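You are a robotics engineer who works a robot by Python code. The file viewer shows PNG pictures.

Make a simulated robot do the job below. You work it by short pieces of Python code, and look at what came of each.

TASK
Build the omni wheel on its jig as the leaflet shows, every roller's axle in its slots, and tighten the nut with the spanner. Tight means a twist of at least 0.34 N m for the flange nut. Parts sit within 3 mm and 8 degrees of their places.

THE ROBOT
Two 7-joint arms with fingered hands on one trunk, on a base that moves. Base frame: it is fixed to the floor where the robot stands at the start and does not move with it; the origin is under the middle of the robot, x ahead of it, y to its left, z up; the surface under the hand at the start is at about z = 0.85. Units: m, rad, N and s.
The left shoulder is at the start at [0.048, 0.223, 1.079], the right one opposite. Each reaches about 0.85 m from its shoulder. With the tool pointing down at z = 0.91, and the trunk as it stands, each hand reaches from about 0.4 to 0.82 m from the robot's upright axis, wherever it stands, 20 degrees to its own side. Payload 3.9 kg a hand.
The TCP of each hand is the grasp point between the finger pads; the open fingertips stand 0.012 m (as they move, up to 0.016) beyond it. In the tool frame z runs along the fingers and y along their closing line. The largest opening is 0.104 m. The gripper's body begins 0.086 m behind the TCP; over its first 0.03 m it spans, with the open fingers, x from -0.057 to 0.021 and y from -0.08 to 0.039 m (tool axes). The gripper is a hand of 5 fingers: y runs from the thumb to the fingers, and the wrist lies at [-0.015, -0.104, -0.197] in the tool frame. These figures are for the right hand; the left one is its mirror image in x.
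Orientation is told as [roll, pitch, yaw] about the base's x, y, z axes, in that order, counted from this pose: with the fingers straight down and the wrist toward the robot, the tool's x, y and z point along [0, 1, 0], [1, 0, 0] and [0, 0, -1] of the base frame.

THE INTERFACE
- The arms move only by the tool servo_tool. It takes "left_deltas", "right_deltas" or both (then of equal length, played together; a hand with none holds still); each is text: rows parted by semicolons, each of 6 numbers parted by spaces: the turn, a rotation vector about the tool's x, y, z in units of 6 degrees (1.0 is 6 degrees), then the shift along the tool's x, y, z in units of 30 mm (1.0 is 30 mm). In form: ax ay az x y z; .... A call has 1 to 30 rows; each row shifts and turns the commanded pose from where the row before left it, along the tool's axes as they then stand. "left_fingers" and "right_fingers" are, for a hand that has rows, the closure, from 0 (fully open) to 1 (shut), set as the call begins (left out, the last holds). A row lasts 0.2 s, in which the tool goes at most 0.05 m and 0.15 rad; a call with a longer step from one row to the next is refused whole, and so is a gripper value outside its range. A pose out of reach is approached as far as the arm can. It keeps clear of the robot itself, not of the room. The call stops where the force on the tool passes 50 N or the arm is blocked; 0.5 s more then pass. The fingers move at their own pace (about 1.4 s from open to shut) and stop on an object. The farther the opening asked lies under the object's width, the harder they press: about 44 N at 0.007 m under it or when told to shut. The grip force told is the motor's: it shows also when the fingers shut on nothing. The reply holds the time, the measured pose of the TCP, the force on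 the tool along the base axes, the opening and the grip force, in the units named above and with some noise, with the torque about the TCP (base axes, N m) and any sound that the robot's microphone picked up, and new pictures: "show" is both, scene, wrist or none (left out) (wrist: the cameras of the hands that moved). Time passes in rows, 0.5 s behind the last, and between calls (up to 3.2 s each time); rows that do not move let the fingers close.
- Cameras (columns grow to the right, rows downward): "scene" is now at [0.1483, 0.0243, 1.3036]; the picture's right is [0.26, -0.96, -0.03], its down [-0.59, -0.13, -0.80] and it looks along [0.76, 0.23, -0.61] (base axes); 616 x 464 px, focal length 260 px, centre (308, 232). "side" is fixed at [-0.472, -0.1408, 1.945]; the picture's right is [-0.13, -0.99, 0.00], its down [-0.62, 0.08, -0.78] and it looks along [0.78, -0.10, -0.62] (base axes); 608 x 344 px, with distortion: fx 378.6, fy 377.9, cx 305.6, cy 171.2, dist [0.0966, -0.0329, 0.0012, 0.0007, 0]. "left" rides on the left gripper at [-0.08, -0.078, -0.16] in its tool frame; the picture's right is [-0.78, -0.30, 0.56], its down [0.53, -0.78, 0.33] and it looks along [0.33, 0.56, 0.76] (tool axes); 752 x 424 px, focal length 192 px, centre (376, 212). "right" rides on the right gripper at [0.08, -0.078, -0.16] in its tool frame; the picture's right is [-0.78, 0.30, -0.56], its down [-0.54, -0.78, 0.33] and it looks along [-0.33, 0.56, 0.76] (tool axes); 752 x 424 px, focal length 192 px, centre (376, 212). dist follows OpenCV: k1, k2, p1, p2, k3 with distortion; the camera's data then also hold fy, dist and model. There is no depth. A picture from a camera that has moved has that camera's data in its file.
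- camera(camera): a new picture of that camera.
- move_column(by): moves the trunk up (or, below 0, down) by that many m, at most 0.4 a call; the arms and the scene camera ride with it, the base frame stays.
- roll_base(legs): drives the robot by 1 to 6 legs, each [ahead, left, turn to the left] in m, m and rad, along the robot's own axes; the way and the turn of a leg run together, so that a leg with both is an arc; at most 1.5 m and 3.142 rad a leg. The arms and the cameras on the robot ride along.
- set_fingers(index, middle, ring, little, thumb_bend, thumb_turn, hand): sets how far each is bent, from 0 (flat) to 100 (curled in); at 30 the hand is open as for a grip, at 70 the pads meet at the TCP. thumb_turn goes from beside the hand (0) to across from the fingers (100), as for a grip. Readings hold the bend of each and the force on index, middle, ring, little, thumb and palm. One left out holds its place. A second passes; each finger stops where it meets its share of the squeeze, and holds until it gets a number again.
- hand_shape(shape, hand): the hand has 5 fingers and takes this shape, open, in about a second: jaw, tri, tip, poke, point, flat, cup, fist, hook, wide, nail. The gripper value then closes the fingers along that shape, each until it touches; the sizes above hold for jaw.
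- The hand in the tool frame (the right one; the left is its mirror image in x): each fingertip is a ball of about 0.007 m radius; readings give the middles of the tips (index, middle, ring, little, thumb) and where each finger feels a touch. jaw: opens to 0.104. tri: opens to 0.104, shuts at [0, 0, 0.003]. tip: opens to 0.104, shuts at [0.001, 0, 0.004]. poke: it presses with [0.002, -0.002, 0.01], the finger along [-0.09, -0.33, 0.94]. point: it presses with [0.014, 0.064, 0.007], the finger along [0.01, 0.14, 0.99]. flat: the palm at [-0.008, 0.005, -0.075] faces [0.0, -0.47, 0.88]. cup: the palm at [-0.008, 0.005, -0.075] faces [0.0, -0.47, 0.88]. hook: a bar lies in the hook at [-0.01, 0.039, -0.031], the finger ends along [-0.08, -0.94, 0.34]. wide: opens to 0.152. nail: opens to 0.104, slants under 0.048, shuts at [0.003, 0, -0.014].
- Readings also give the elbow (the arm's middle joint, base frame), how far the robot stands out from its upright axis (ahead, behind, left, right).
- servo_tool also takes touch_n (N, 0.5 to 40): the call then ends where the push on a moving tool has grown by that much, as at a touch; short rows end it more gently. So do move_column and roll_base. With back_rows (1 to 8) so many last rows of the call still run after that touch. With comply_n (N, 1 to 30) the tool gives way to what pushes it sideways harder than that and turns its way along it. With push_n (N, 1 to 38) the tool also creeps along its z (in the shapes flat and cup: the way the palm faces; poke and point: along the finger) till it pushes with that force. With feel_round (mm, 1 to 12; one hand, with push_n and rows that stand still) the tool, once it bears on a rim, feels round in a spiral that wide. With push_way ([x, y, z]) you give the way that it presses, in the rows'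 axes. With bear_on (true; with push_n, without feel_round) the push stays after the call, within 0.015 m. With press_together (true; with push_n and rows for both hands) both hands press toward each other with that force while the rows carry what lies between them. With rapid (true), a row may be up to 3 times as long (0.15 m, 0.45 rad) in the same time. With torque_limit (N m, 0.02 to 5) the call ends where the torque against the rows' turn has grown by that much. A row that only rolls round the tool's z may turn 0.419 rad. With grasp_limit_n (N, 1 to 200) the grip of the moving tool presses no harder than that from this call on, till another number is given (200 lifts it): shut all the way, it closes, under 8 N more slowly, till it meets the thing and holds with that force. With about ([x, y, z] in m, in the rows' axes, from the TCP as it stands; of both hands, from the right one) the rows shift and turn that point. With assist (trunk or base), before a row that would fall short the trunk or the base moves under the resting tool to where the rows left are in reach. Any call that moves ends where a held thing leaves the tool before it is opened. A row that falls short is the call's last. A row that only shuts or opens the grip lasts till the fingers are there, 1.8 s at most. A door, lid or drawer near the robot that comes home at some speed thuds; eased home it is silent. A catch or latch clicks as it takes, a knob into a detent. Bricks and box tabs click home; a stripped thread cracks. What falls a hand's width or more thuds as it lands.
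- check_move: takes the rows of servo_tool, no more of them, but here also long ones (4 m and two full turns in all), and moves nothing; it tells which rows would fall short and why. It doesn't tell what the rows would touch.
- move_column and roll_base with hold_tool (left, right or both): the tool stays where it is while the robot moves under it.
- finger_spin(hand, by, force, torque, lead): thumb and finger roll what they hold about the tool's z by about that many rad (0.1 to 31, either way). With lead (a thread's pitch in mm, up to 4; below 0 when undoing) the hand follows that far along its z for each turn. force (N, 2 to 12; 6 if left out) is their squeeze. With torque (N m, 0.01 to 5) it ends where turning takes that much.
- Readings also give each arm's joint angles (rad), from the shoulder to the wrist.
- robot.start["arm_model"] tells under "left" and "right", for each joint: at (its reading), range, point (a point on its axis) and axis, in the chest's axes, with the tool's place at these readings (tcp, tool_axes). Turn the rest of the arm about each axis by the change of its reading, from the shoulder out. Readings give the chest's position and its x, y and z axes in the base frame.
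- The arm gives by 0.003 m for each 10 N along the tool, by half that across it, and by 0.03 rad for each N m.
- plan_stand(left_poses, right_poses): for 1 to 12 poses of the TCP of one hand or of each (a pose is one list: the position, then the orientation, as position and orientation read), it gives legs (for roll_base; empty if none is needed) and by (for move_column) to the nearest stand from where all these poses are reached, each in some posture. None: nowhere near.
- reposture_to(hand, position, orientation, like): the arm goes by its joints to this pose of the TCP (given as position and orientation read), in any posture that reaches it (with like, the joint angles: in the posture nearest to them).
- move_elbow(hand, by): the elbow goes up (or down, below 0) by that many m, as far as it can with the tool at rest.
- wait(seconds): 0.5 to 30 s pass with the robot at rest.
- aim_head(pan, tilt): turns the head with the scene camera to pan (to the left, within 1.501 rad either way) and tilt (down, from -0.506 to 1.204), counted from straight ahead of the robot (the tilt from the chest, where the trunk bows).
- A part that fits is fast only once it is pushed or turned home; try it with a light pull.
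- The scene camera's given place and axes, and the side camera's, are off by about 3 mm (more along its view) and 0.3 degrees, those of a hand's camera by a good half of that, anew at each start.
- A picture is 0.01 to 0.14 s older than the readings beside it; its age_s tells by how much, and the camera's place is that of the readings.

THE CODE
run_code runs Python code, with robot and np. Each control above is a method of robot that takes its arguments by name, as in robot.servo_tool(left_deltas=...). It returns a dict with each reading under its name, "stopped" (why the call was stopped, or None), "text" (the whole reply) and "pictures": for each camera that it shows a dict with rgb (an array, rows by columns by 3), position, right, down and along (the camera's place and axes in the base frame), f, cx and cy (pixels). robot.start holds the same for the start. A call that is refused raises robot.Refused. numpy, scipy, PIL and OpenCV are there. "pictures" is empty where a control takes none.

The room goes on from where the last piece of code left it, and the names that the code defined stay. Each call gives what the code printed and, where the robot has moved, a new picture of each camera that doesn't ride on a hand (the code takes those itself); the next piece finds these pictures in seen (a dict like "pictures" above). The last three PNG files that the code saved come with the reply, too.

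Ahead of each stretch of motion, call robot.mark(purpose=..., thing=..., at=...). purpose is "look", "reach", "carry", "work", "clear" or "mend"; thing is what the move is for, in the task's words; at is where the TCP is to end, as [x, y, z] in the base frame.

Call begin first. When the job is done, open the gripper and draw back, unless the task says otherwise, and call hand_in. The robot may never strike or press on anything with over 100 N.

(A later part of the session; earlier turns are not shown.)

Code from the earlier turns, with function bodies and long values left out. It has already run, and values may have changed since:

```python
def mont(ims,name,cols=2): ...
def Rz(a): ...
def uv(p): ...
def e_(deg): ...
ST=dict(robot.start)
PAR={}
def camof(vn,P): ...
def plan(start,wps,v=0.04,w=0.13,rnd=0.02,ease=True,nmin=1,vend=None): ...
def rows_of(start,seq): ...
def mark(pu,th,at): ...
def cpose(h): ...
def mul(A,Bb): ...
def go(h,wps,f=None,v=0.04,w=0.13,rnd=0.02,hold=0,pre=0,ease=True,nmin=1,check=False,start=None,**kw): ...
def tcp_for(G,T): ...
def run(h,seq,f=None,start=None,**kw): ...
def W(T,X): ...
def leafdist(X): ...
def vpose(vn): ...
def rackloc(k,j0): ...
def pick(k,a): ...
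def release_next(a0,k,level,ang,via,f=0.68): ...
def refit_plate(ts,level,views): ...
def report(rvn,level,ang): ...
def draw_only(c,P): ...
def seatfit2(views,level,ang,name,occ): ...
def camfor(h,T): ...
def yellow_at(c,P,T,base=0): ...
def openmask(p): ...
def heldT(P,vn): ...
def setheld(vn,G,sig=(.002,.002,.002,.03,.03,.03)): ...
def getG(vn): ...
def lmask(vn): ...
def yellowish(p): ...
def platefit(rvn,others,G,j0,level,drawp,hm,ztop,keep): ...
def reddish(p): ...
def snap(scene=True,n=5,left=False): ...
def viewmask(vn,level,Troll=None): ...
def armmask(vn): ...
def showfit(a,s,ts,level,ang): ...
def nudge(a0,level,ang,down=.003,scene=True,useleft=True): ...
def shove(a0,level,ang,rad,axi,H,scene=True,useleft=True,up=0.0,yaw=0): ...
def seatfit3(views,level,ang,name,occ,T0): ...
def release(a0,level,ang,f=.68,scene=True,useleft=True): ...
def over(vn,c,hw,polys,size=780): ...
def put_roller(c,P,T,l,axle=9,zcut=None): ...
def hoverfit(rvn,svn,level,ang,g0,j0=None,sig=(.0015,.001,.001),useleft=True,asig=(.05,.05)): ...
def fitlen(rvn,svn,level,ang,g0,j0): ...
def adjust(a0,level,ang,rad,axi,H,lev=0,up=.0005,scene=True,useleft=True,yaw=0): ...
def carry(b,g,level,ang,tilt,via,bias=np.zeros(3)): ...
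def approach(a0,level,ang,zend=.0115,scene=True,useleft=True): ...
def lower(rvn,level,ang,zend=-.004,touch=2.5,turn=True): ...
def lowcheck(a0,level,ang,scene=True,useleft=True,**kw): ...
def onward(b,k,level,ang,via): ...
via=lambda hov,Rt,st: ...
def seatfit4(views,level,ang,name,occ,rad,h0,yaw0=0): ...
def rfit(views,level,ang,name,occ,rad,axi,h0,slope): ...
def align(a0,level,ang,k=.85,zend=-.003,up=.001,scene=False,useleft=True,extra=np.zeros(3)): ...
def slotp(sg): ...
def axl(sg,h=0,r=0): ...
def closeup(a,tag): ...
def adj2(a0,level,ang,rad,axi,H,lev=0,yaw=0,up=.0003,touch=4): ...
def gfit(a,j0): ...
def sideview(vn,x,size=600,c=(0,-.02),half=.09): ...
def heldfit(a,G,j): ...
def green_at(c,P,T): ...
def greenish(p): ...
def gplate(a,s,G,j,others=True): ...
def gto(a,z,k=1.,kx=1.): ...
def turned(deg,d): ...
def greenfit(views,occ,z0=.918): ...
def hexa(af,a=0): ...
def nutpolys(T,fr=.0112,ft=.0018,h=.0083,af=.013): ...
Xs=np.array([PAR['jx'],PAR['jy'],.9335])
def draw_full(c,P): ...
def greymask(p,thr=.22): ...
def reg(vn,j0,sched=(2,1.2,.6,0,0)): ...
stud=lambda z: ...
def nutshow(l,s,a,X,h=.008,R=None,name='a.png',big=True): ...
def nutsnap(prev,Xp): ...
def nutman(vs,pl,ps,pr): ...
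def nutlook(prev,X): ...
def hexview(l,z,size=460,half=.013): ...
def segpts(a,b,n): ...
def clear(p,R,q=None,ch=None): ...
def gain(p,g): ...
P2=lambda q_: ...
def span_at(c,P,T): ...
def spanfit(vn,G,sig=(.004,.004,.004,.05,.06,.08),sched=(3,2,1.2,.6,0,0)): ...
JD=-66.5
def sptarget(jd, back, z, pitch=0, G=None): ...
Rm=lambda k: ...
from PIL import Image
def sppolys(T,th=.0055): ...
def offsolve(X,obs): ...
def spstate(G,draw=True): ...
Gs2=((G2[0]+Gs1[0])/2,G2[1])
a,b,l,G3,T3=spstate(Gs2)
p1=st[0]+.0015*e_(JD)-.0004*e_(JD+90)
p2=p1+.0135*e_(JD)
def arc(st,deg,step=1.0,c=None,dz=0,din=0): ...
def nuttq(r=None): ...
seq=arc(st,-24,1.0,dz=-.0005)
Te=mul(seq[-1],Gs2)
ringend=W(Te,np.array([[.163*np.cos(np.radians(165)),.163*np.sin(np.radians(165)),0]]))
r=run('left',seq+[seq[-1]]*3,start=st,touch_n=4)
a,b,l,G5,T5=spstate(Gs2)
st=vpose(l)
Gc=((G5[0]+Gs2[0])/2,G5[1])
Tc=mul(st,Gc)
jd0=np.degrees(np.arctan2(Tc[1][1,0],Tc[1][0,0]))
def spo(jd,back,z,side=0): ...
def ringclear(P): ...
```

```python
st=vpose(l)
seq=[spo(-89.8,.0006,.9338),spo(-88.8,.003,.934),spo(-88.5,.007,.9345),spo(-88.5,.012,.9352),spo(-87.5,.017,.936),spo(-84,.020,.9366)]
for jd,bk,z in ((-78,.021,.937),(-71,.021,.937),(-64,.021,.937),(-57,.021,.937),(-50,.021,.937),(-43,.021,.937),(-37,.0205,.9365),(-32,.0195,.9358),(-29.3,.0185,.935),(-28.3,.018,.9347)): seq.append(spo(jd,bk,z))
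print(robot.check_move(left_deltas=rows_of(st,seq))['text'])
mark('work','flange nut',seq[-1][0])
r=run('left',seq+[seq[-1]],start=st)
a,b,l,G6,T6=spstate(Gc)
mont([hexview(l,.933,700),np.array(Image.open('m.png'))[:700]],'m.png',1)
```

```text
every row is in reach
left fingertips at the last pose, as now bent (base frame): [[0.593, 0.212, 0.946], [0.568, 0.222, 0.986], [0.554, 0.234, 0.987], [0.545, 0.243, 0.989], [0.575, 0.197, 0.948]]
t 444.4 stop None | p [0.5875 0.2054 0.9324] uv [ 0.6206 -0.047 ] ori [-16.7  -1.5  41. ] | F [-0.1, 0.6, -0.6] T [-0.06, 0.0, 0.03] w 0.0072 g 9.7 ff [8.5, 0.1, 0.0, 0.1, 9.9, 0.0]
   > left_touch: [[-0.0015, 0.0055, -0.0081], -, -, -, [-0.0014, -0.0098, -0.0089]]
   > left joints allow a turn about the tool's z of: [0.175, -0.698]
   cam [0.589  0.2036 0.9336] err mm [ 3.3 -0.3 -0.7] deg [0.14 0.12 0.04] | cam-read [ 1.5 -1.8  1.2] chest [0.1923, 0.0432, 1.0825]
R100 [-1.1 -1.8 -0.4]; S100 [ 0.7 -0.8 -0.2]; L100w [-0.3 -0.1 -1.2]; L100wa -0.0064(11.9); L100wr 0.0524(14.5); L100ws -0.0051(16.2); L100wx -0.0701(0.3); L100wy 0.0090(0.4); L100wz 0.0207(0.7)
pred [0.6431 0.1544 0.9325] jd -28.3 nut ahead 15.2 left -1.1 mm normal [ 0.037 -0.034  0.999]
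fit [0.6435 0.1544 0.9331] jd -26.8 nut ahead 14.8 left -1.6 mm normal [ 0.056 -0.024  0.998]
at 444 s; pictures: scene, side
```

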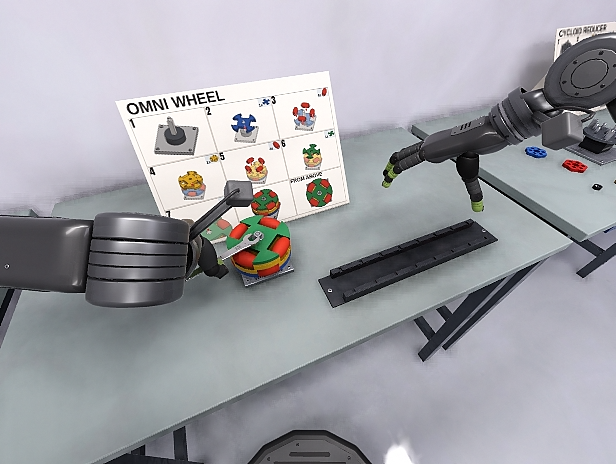

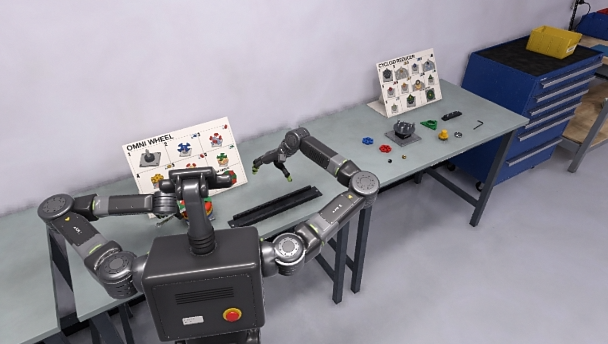

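View /workdir/runs/start0/m.png

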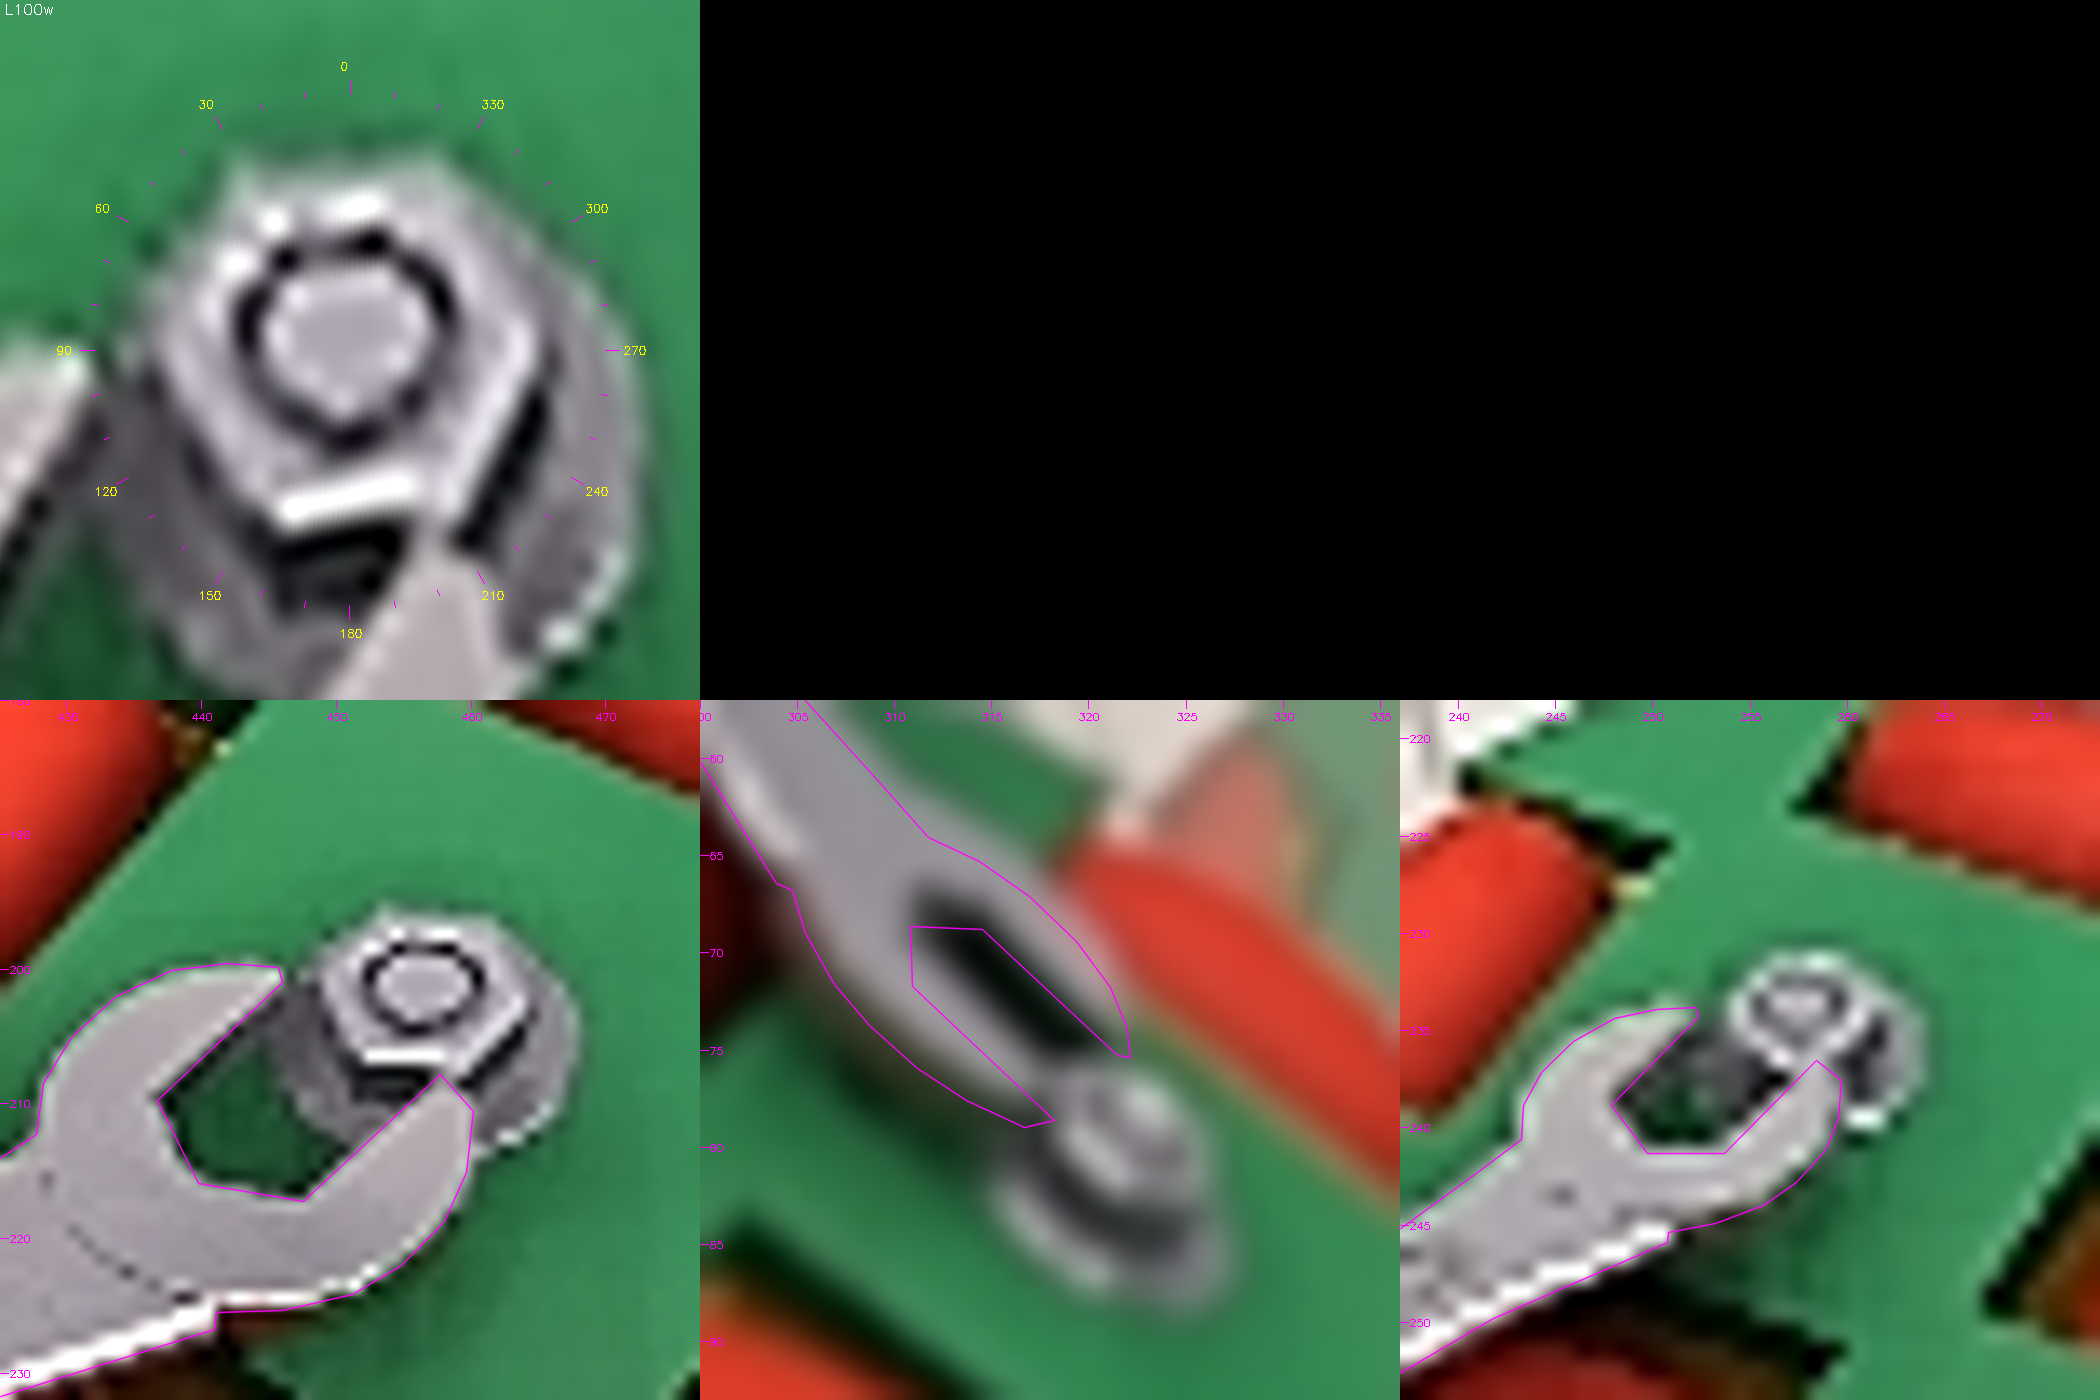

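```python
Gc=((G6[0]+Gc[0])/2,G6[1]); st=vpose(l); Tc=mul(st,Gc); jd0=np.degrees(np.arctan2(Tc[1][1,0],Tc[1][0,0])); print(jd0)
Tt=(Tc[0]-.0009*e_(jd0+90)+.0002*e_(jd0),Rz(np.radians(-1.2))@Tc[1]); tg=tcp_for(Gc,Tt); print(((tg[0]-st[0])*1e3).round(1))
mark('work','flange nut',tg[0])
r=run('left',[tg,tg],start=st,touch_n=3)
a,b,l,G7,T7=spstate(Gc)
mont([hexview(l,.933,700),np.array(Image.open('m.png'))[:700]],'m.png',1)
```

```text
-26.830353436049293
[ 0.8  0.2 -0. ]
t 445.0 stop None | p [0.5876 0.2045 0.9334] uv [ 0.6203 -0.0478] ori [-16.7  -1.7  39.8] | F [-0.3, -0.5, -0.7] T [-0.02, -0.01, -0.05] w 0.0072 g 10.0 ff [8.7, 0.1, 0.0, 0.0, 9.9, 0.1]
   > left_touch: [[-0.0015, 0.0048, -0.0081], -, -, -, [-0.0021, -0.0093, -0.0092]]
   > left joints allow a turn about the tool's z of: [0.175, -0.698]
   cam [0.5871 0.2043 0.9363] err mm [-2.4  0.6  4. ] deg [ 0.03 -0.14 -0.11] | cam-read [-0.5 -0.2  2.9] chest [0.1924, 0.0433, 1.082]
R101 [-1.3 -1.9 -0.4]; S101 [ 0.5 -0.9 -0. ]; L101w [ 0.2 -0.1 -1.3]; L101wa -0.0094(12.8); L101wr 0.0542(14.7); L101ws -0.0009(16.4); L101wx -0.0700(0.3); L101wy 0.0092(0.4); L101wz 0.0210(0.8)
pred [0.6409 0.1538 0.9355] jd -28.1 nut ahead 16.9 left 0.4 mm normal [ 0.053 -0.025  0.998]
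fit [0.6412 0.1539 0.9355] jd -28.0 nut ahead 16.6 left 0.2 mm normal [ 0.058 -0.027  0.998]
at 445 s; pictures: scene, side
```

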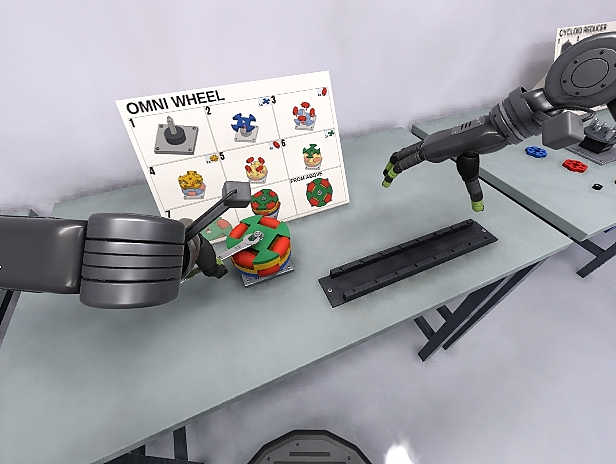

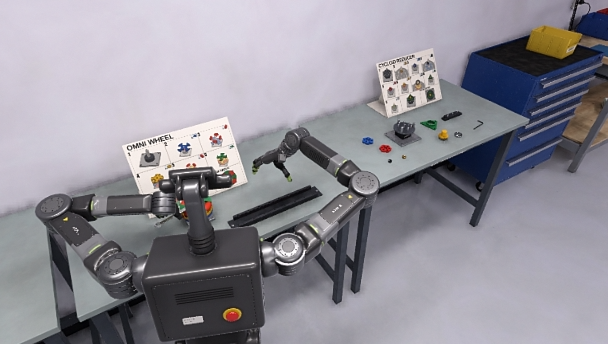

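View /workdir/runs/start0/m.png

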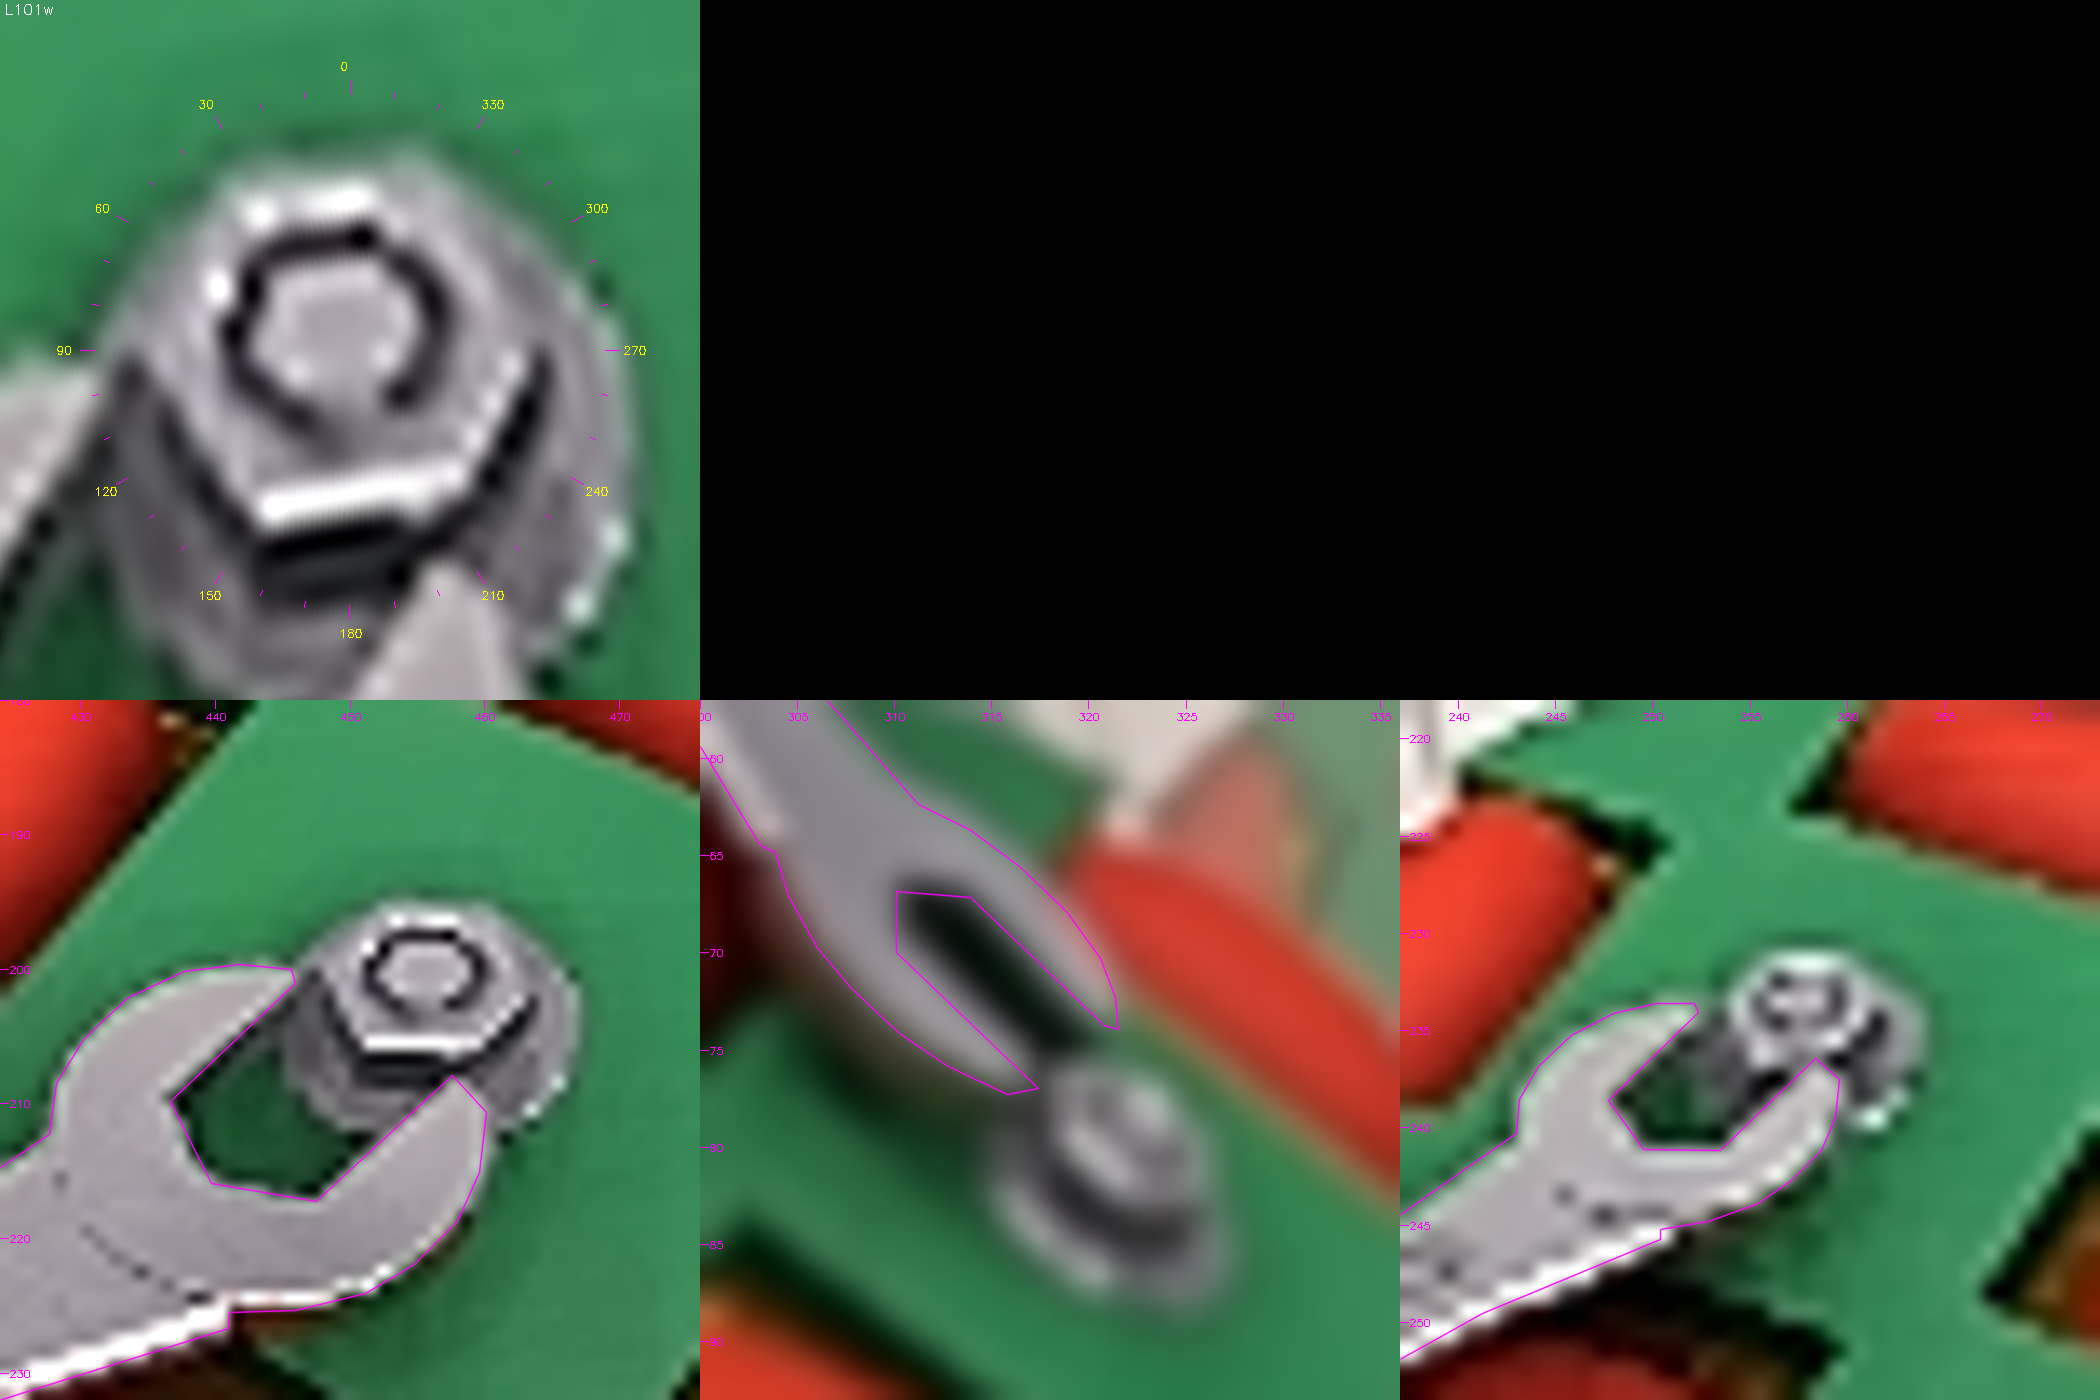

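```python
Tn=(np.r_[Xs[:2],.9247],Rz(np.radians(-28.3)))
c=(T7[0]+Xs)/2
np_=nutpolys(Tn)
ims=[over(v,c,hw,sppolys(T7)[:1]+[np_[2],np_[4],np_[0]],700) for v,hw in ((l,20),(a,13),(b,12))]
Tn0=(np.r_[Xs[:2],.9247],Rz(np.radians(-6.5))); np0=nutpolys(Tn0); c=(T3[0]+Xs)/2
ims+=[over(v,c,hw,sppolys(T3)[:1]+[np0[2],np0[4],np0[0]],700) for v,hw in (('L97w',20),('R97',13),('S97',12))]
mont(ims,'m.png',3)
for v in (l,a,b): print(v,camof(v,PAR)['position'])
```

```text
L101w [0.54425755 0.12908684 1.10755161]
R101 [ 0.57820424 -0.187891    1.16032546]
S101 [0.32893604 0.04289541 1.28648194]
at 445 s; pictures: none, as the robot has not moved
```

View /workdir/runs/start0/m.png

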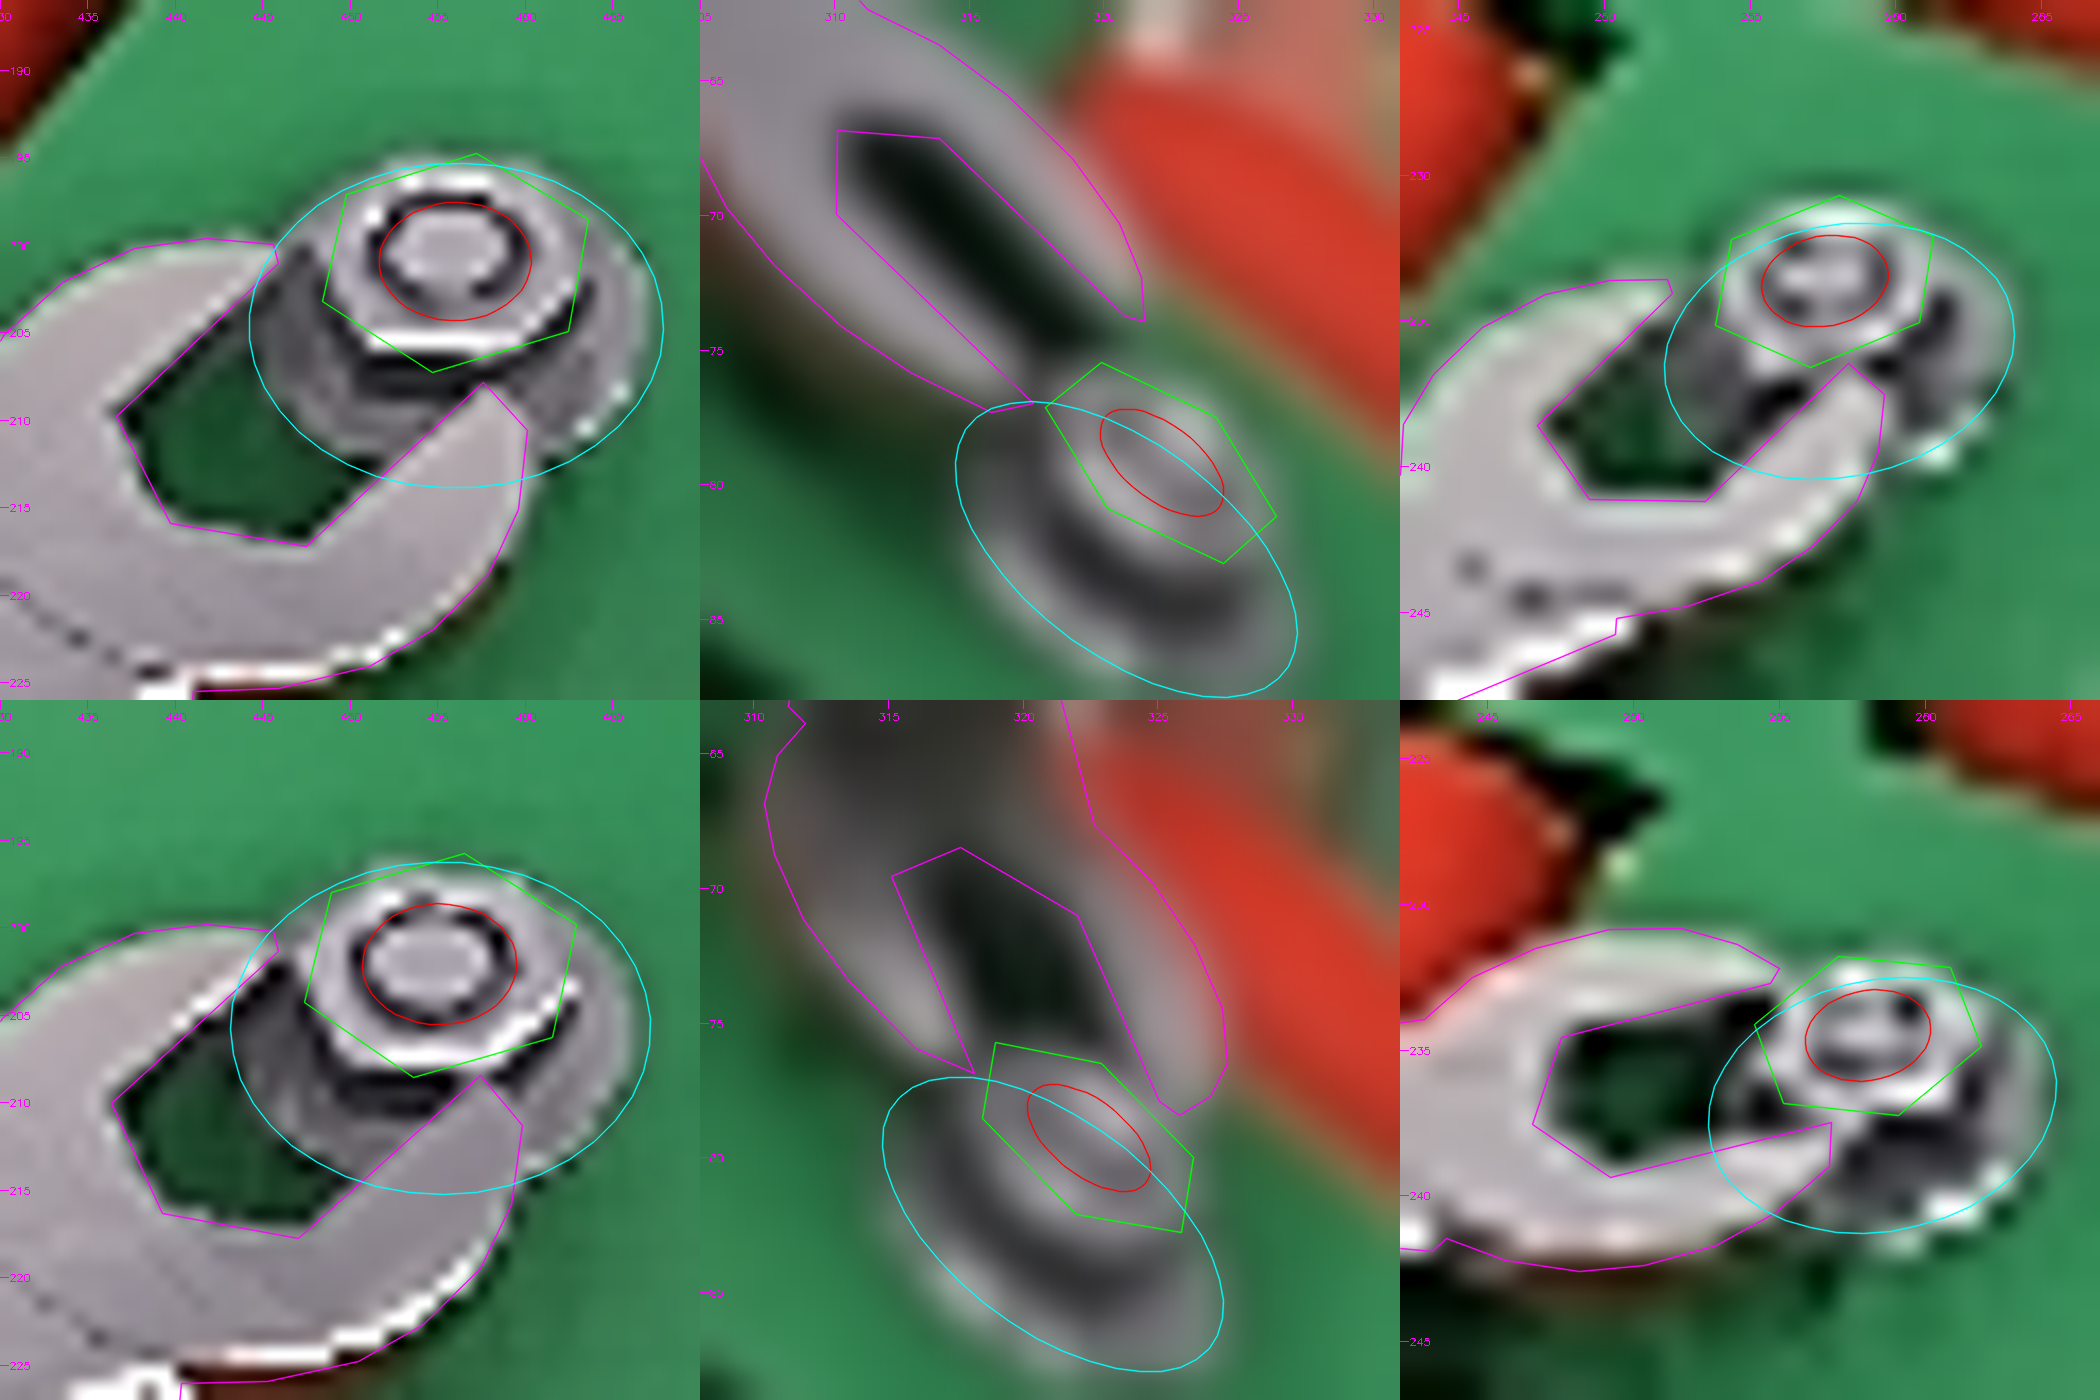

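```python
st=vpose(l); jd=-28.1
p1=st[0]+.002*e_(jd)+.0006*e_(jd+90)+np.array([0,0,-.0014]); p2=p1+.0145*e_(jd)
mark('work','flange nut',p2)
r=go('left',[(p1,st[1]),(p2,st[1])],start=st,v=.002,w=.02,rnd=.0005,hold=2,touch_n=3.5)
a,b,l,G8,T8=spstate(Gc)
```

```text
t 447.8 stop None | p [0.602  0.1993 0.9307] uv [ 0.6314 -0.0584] ori [-16.8  -1.6  40. ] | F [1.0, 0.8, -0.2] T [0.03, 0.02, 0.08] w 0.0067 g 10.3 ff [9.9, 0.0, 0.1, 0.0, 10.2, 0.0]
   > left_mean force: [0.45, 1.52, -0.71]
   > left_touch: [[-0.0054, 0.005, -0.0067], -, -, -, [-0.0016, -0.0087, -0.0075]]
   > right_mean force: [-0.19, -0.22, 0.11]
   > left joints allow a turn about the tool's z of: [5.061, -0.698]
   cam [0.5997 0.1973 0.9333] err mm [-2.5  0.4 -0.3] deg [0.08 0.01 0.21] | read err [-0.4  2.  -1.3] cam-read [-2.3 -2.   2.6] q [1.862, 0.775, -1.583, 2.419, 1.035, -1.815, 2.337]
R102 [-1.6 -1.7 -0.5]; S102 [ 0.2 -0.9  0.4]; L102w [ 1.2 -0.2 -0.8]; L102wa -0.0140(12.1); L102wr 0.0504(16.0); L102ws -0.0006(17.6); L102wx -0.0701(0.4); L102wy 0.0096(0.5); L102wz 0.0206(0.9)
pred [0.6546 0.147  0.933 ] jd -27.9 nut ahead 1.5 left -0.1 mm normal [ 0.053 -0.026  0.998]
fit [0.6553 0.1473 0.9334] jd -27.5 nut ahead 1.1 left -0.7 mm normal [ 0.056 -0.029  0.998]
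at 448 s; pictures: scene, side
```

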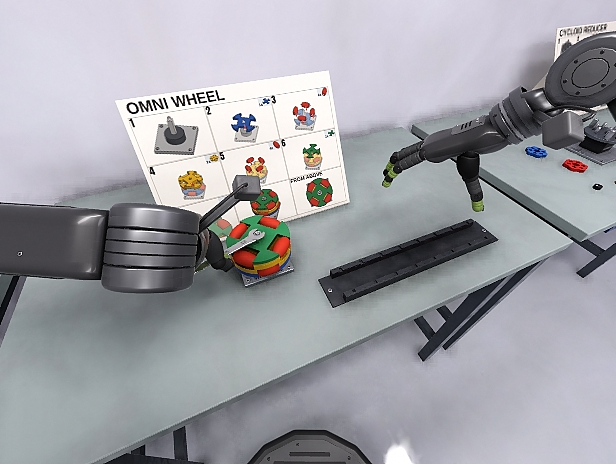

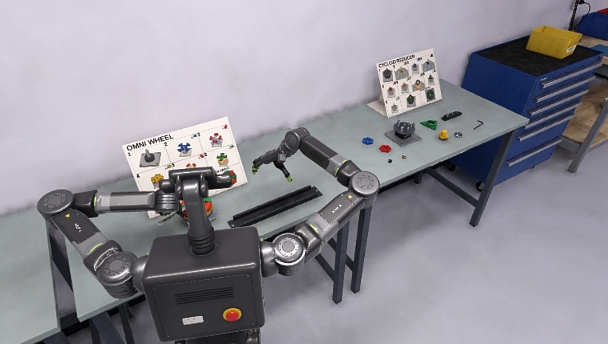

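View /workdir/runs/start0/m.png

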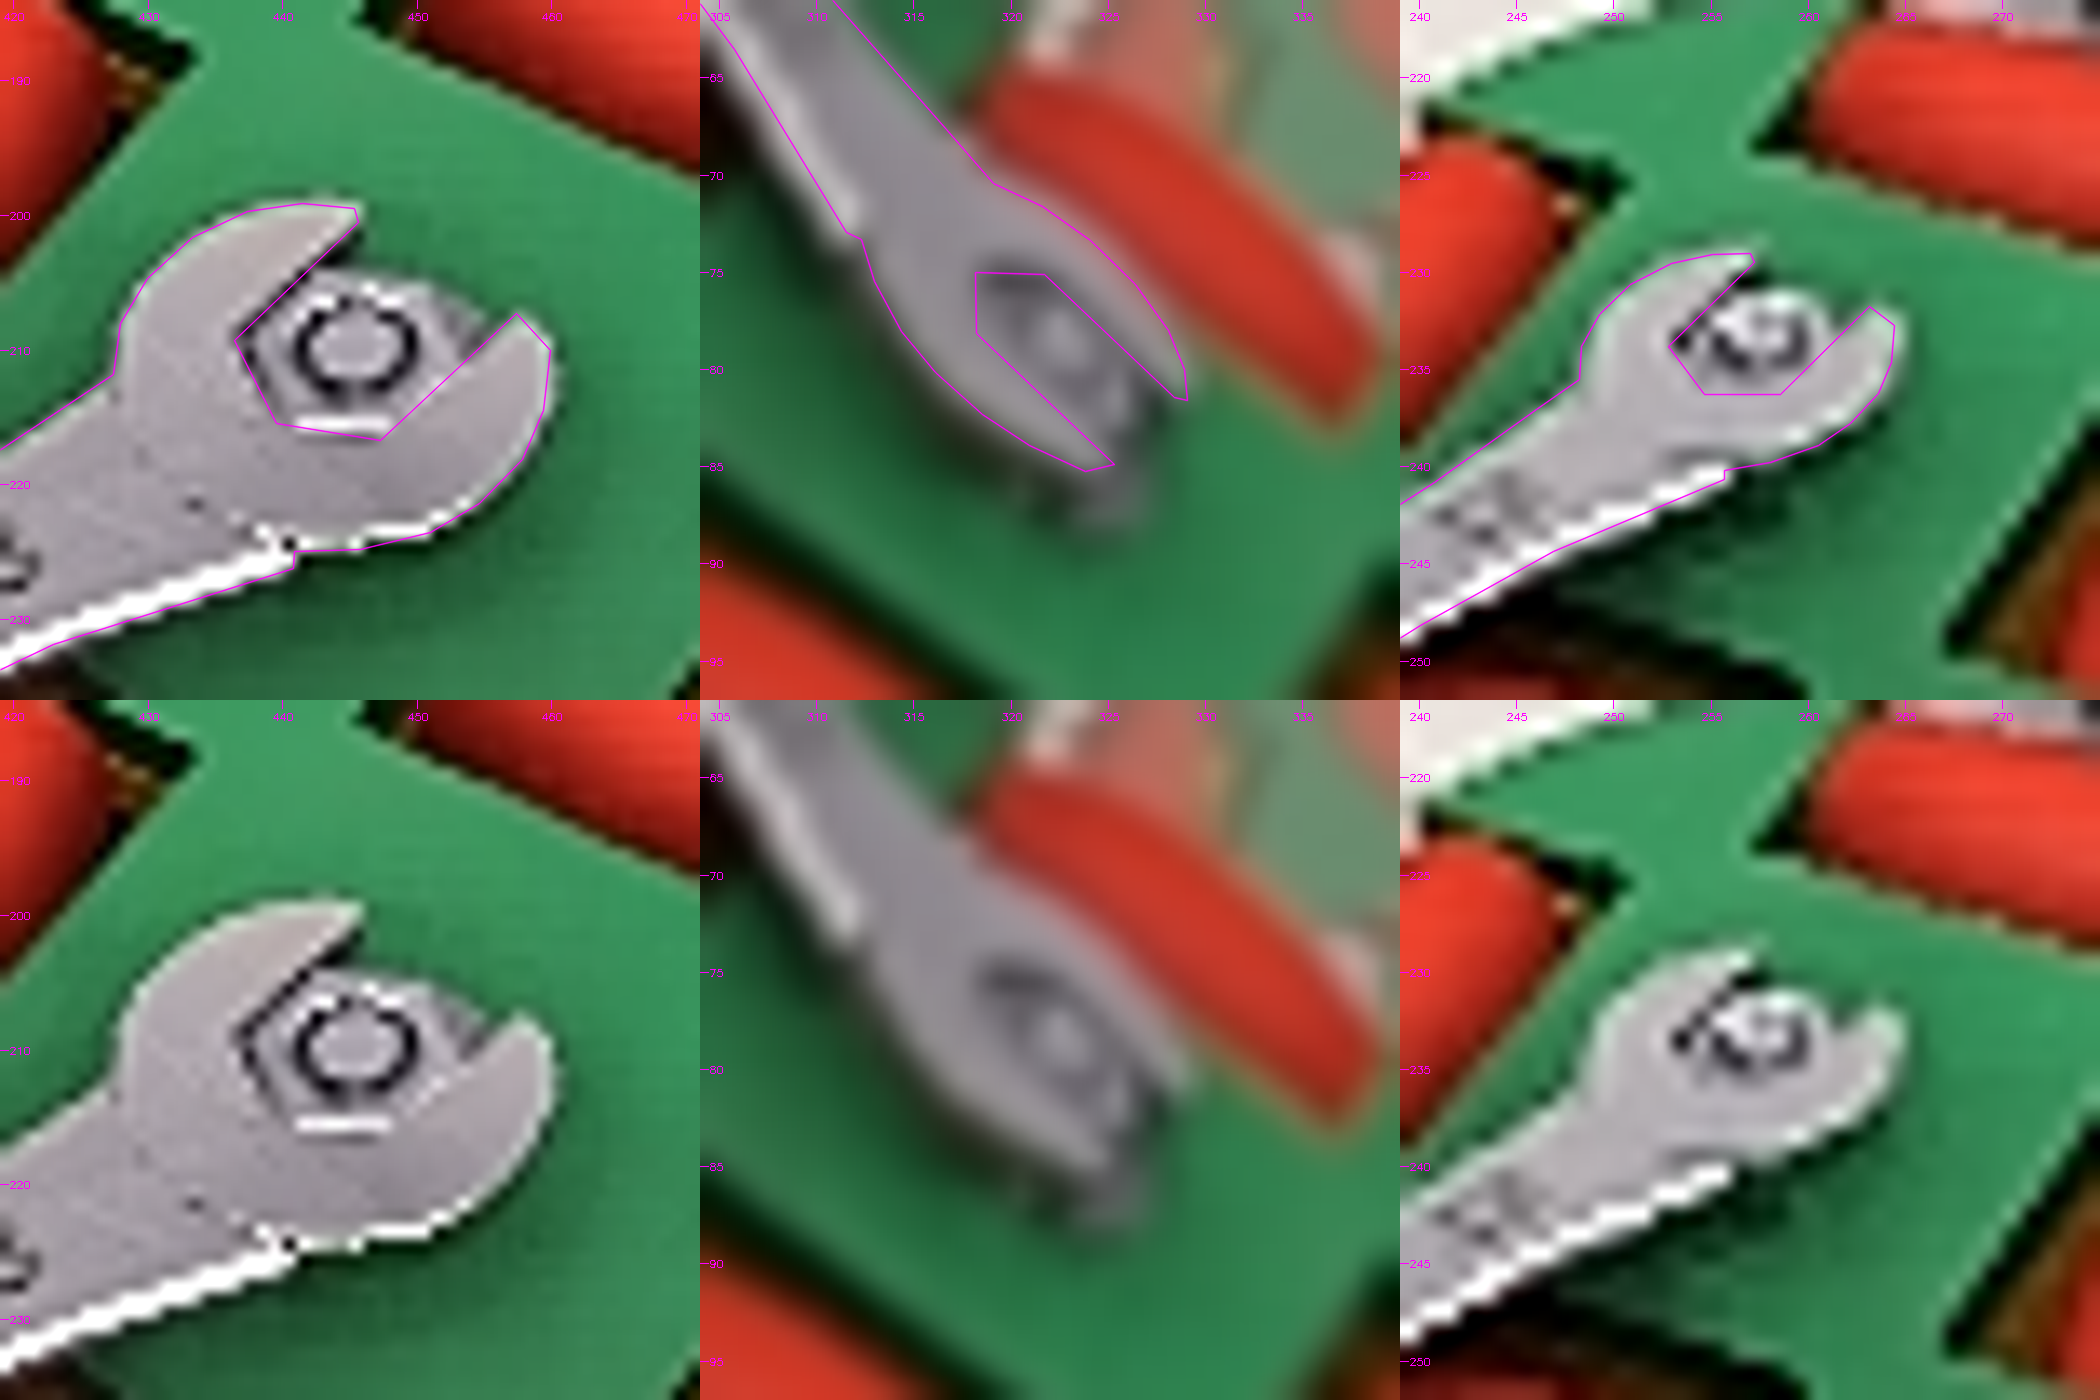

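```python
def nuttq():
    F=np.array(ST.get('left_mean force',ST['left_contact_force'])); T=np.array(ST['left_torque']); p=cpose('left')[0]+np.array([.0008,.0007,-.0007]); d=p-Xs; rad=d*[1,1,0]/np.linalg.norm(d[:2])
    for nm,F in (('mean',F),('now',np.array(ST['left_contact_force']))):
        tq=np.cross(d,F)[2]; print('   %s: F x lever %.3f (lever %.4f, Ft %.1f, Fr %.1f, Fz %.1f), Tz %.2f'%(nm,tq,np.linalg.norm(d[:2]),np.cross(rad,F)[2],rad@F,F[2],T[2]))
nuttq()
st=vpose(l); seq=arc(st,-35,1.3,c=np.r_[Xs[:2],0],din=.0003)
print(robot.check_move(left_deltas=rows_of(st,seq))['text'].split('\n')[0],len(seq))
mark('work','flange nut',seq[-1][0])
r=run('left',seq+[seq[-1]]*3,start=st,touch_n=7); print('mean' , r.get('left_mean force'), [x for x in r['text'].split('\n') if 'sound' in x or 'heard' in x]); nuttq()
a,b,l,G9,T9=spstate(Gc)
```

```text
mean: F x lever -0.108 (lever 0.0758, Ft -1.4, Fr 0.7, Fz -0.7), Tz 0.08
   now: F x lever -0.096 (lever 0.0758, Ft -1.3, Fr -0.2, Fz -0.2), Tz 0.08
every row is in reach 27
t 454.1 stop stopped in row 29 (left hand): the force on the tool changed by as much as was asked; the commanded pose now lies on the row's line, as far along as the tool got | p [0.6406 0.2199 0.9309] uv [ 0.6751 -0.055 ] ori [-16.4  -1.5   4.9] | F [-3.9, -3.1, -0.3] T [0.02, -0.04, 0.04] w 0.0067 g 10.1 ff [6.7, 0.1, 0.0, 0.0, 13.7, 0.0]
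   > left_mean force: [-6.23, -2.42, -0.91]
   > left_touch: [[-0.0059, 0.0042, -0.007], -, -, -, [-0.0019, -0.0101, -0.0091]]
   > right_mean force: [0.3, 0.26, -0.64]
   > left joints allow a turn about the tool's z of: [4.014, -1.745]
   > stopped in row 29 (left hand): the force on the tool changed by as much as was asked; the commanded pose now lies on the row's line, as far along as the tool got
   cam [0.638  0.2176 0.9312] err mm [-2.2 -1.5 -1.3] deg [ 0.15  0.15 -0.16] | cam-read [-2.6 -2.3  0.3] chest [0.1907, 0.0417, 1.0831]
mean [-6.23, -2.42, -0.91] []
   mean: F x lever 0.491 (lever 0.0741, Ft 6.6, Fr -0.9, Fz -0.9), Tz 0.04
   now: F x lever 0.334 (lever 0.0741, Ft 4.5, Fr -2.1, Fz -0.3), Tz 0.04
R103 [-1.6 -1.  -1.5]; S103 [ 0.2 -1.   0.3]; L103w [1.  1.6 0.1]; L103wa -0.0404(17.2); L103wr 0.0470(16.8); L103ws -0.0047(18.0); L103wx -0.0703(0.5); L103wy 0.0110(0.5); L103wz 0.0203(0.9)
pred [0.654  0.1473 0.9316] jd -63.1 nut ahead 1.8 left 1.2 mm normal [ 0.031 -0.055  0.998]
fit [0.6561 0.1473 0.9324] jd -61.1 nut ahead 0.8 left -0.7 mm normal [ 0.037 -0.054  0.998]
at 454 s; pictures: scene, side
```

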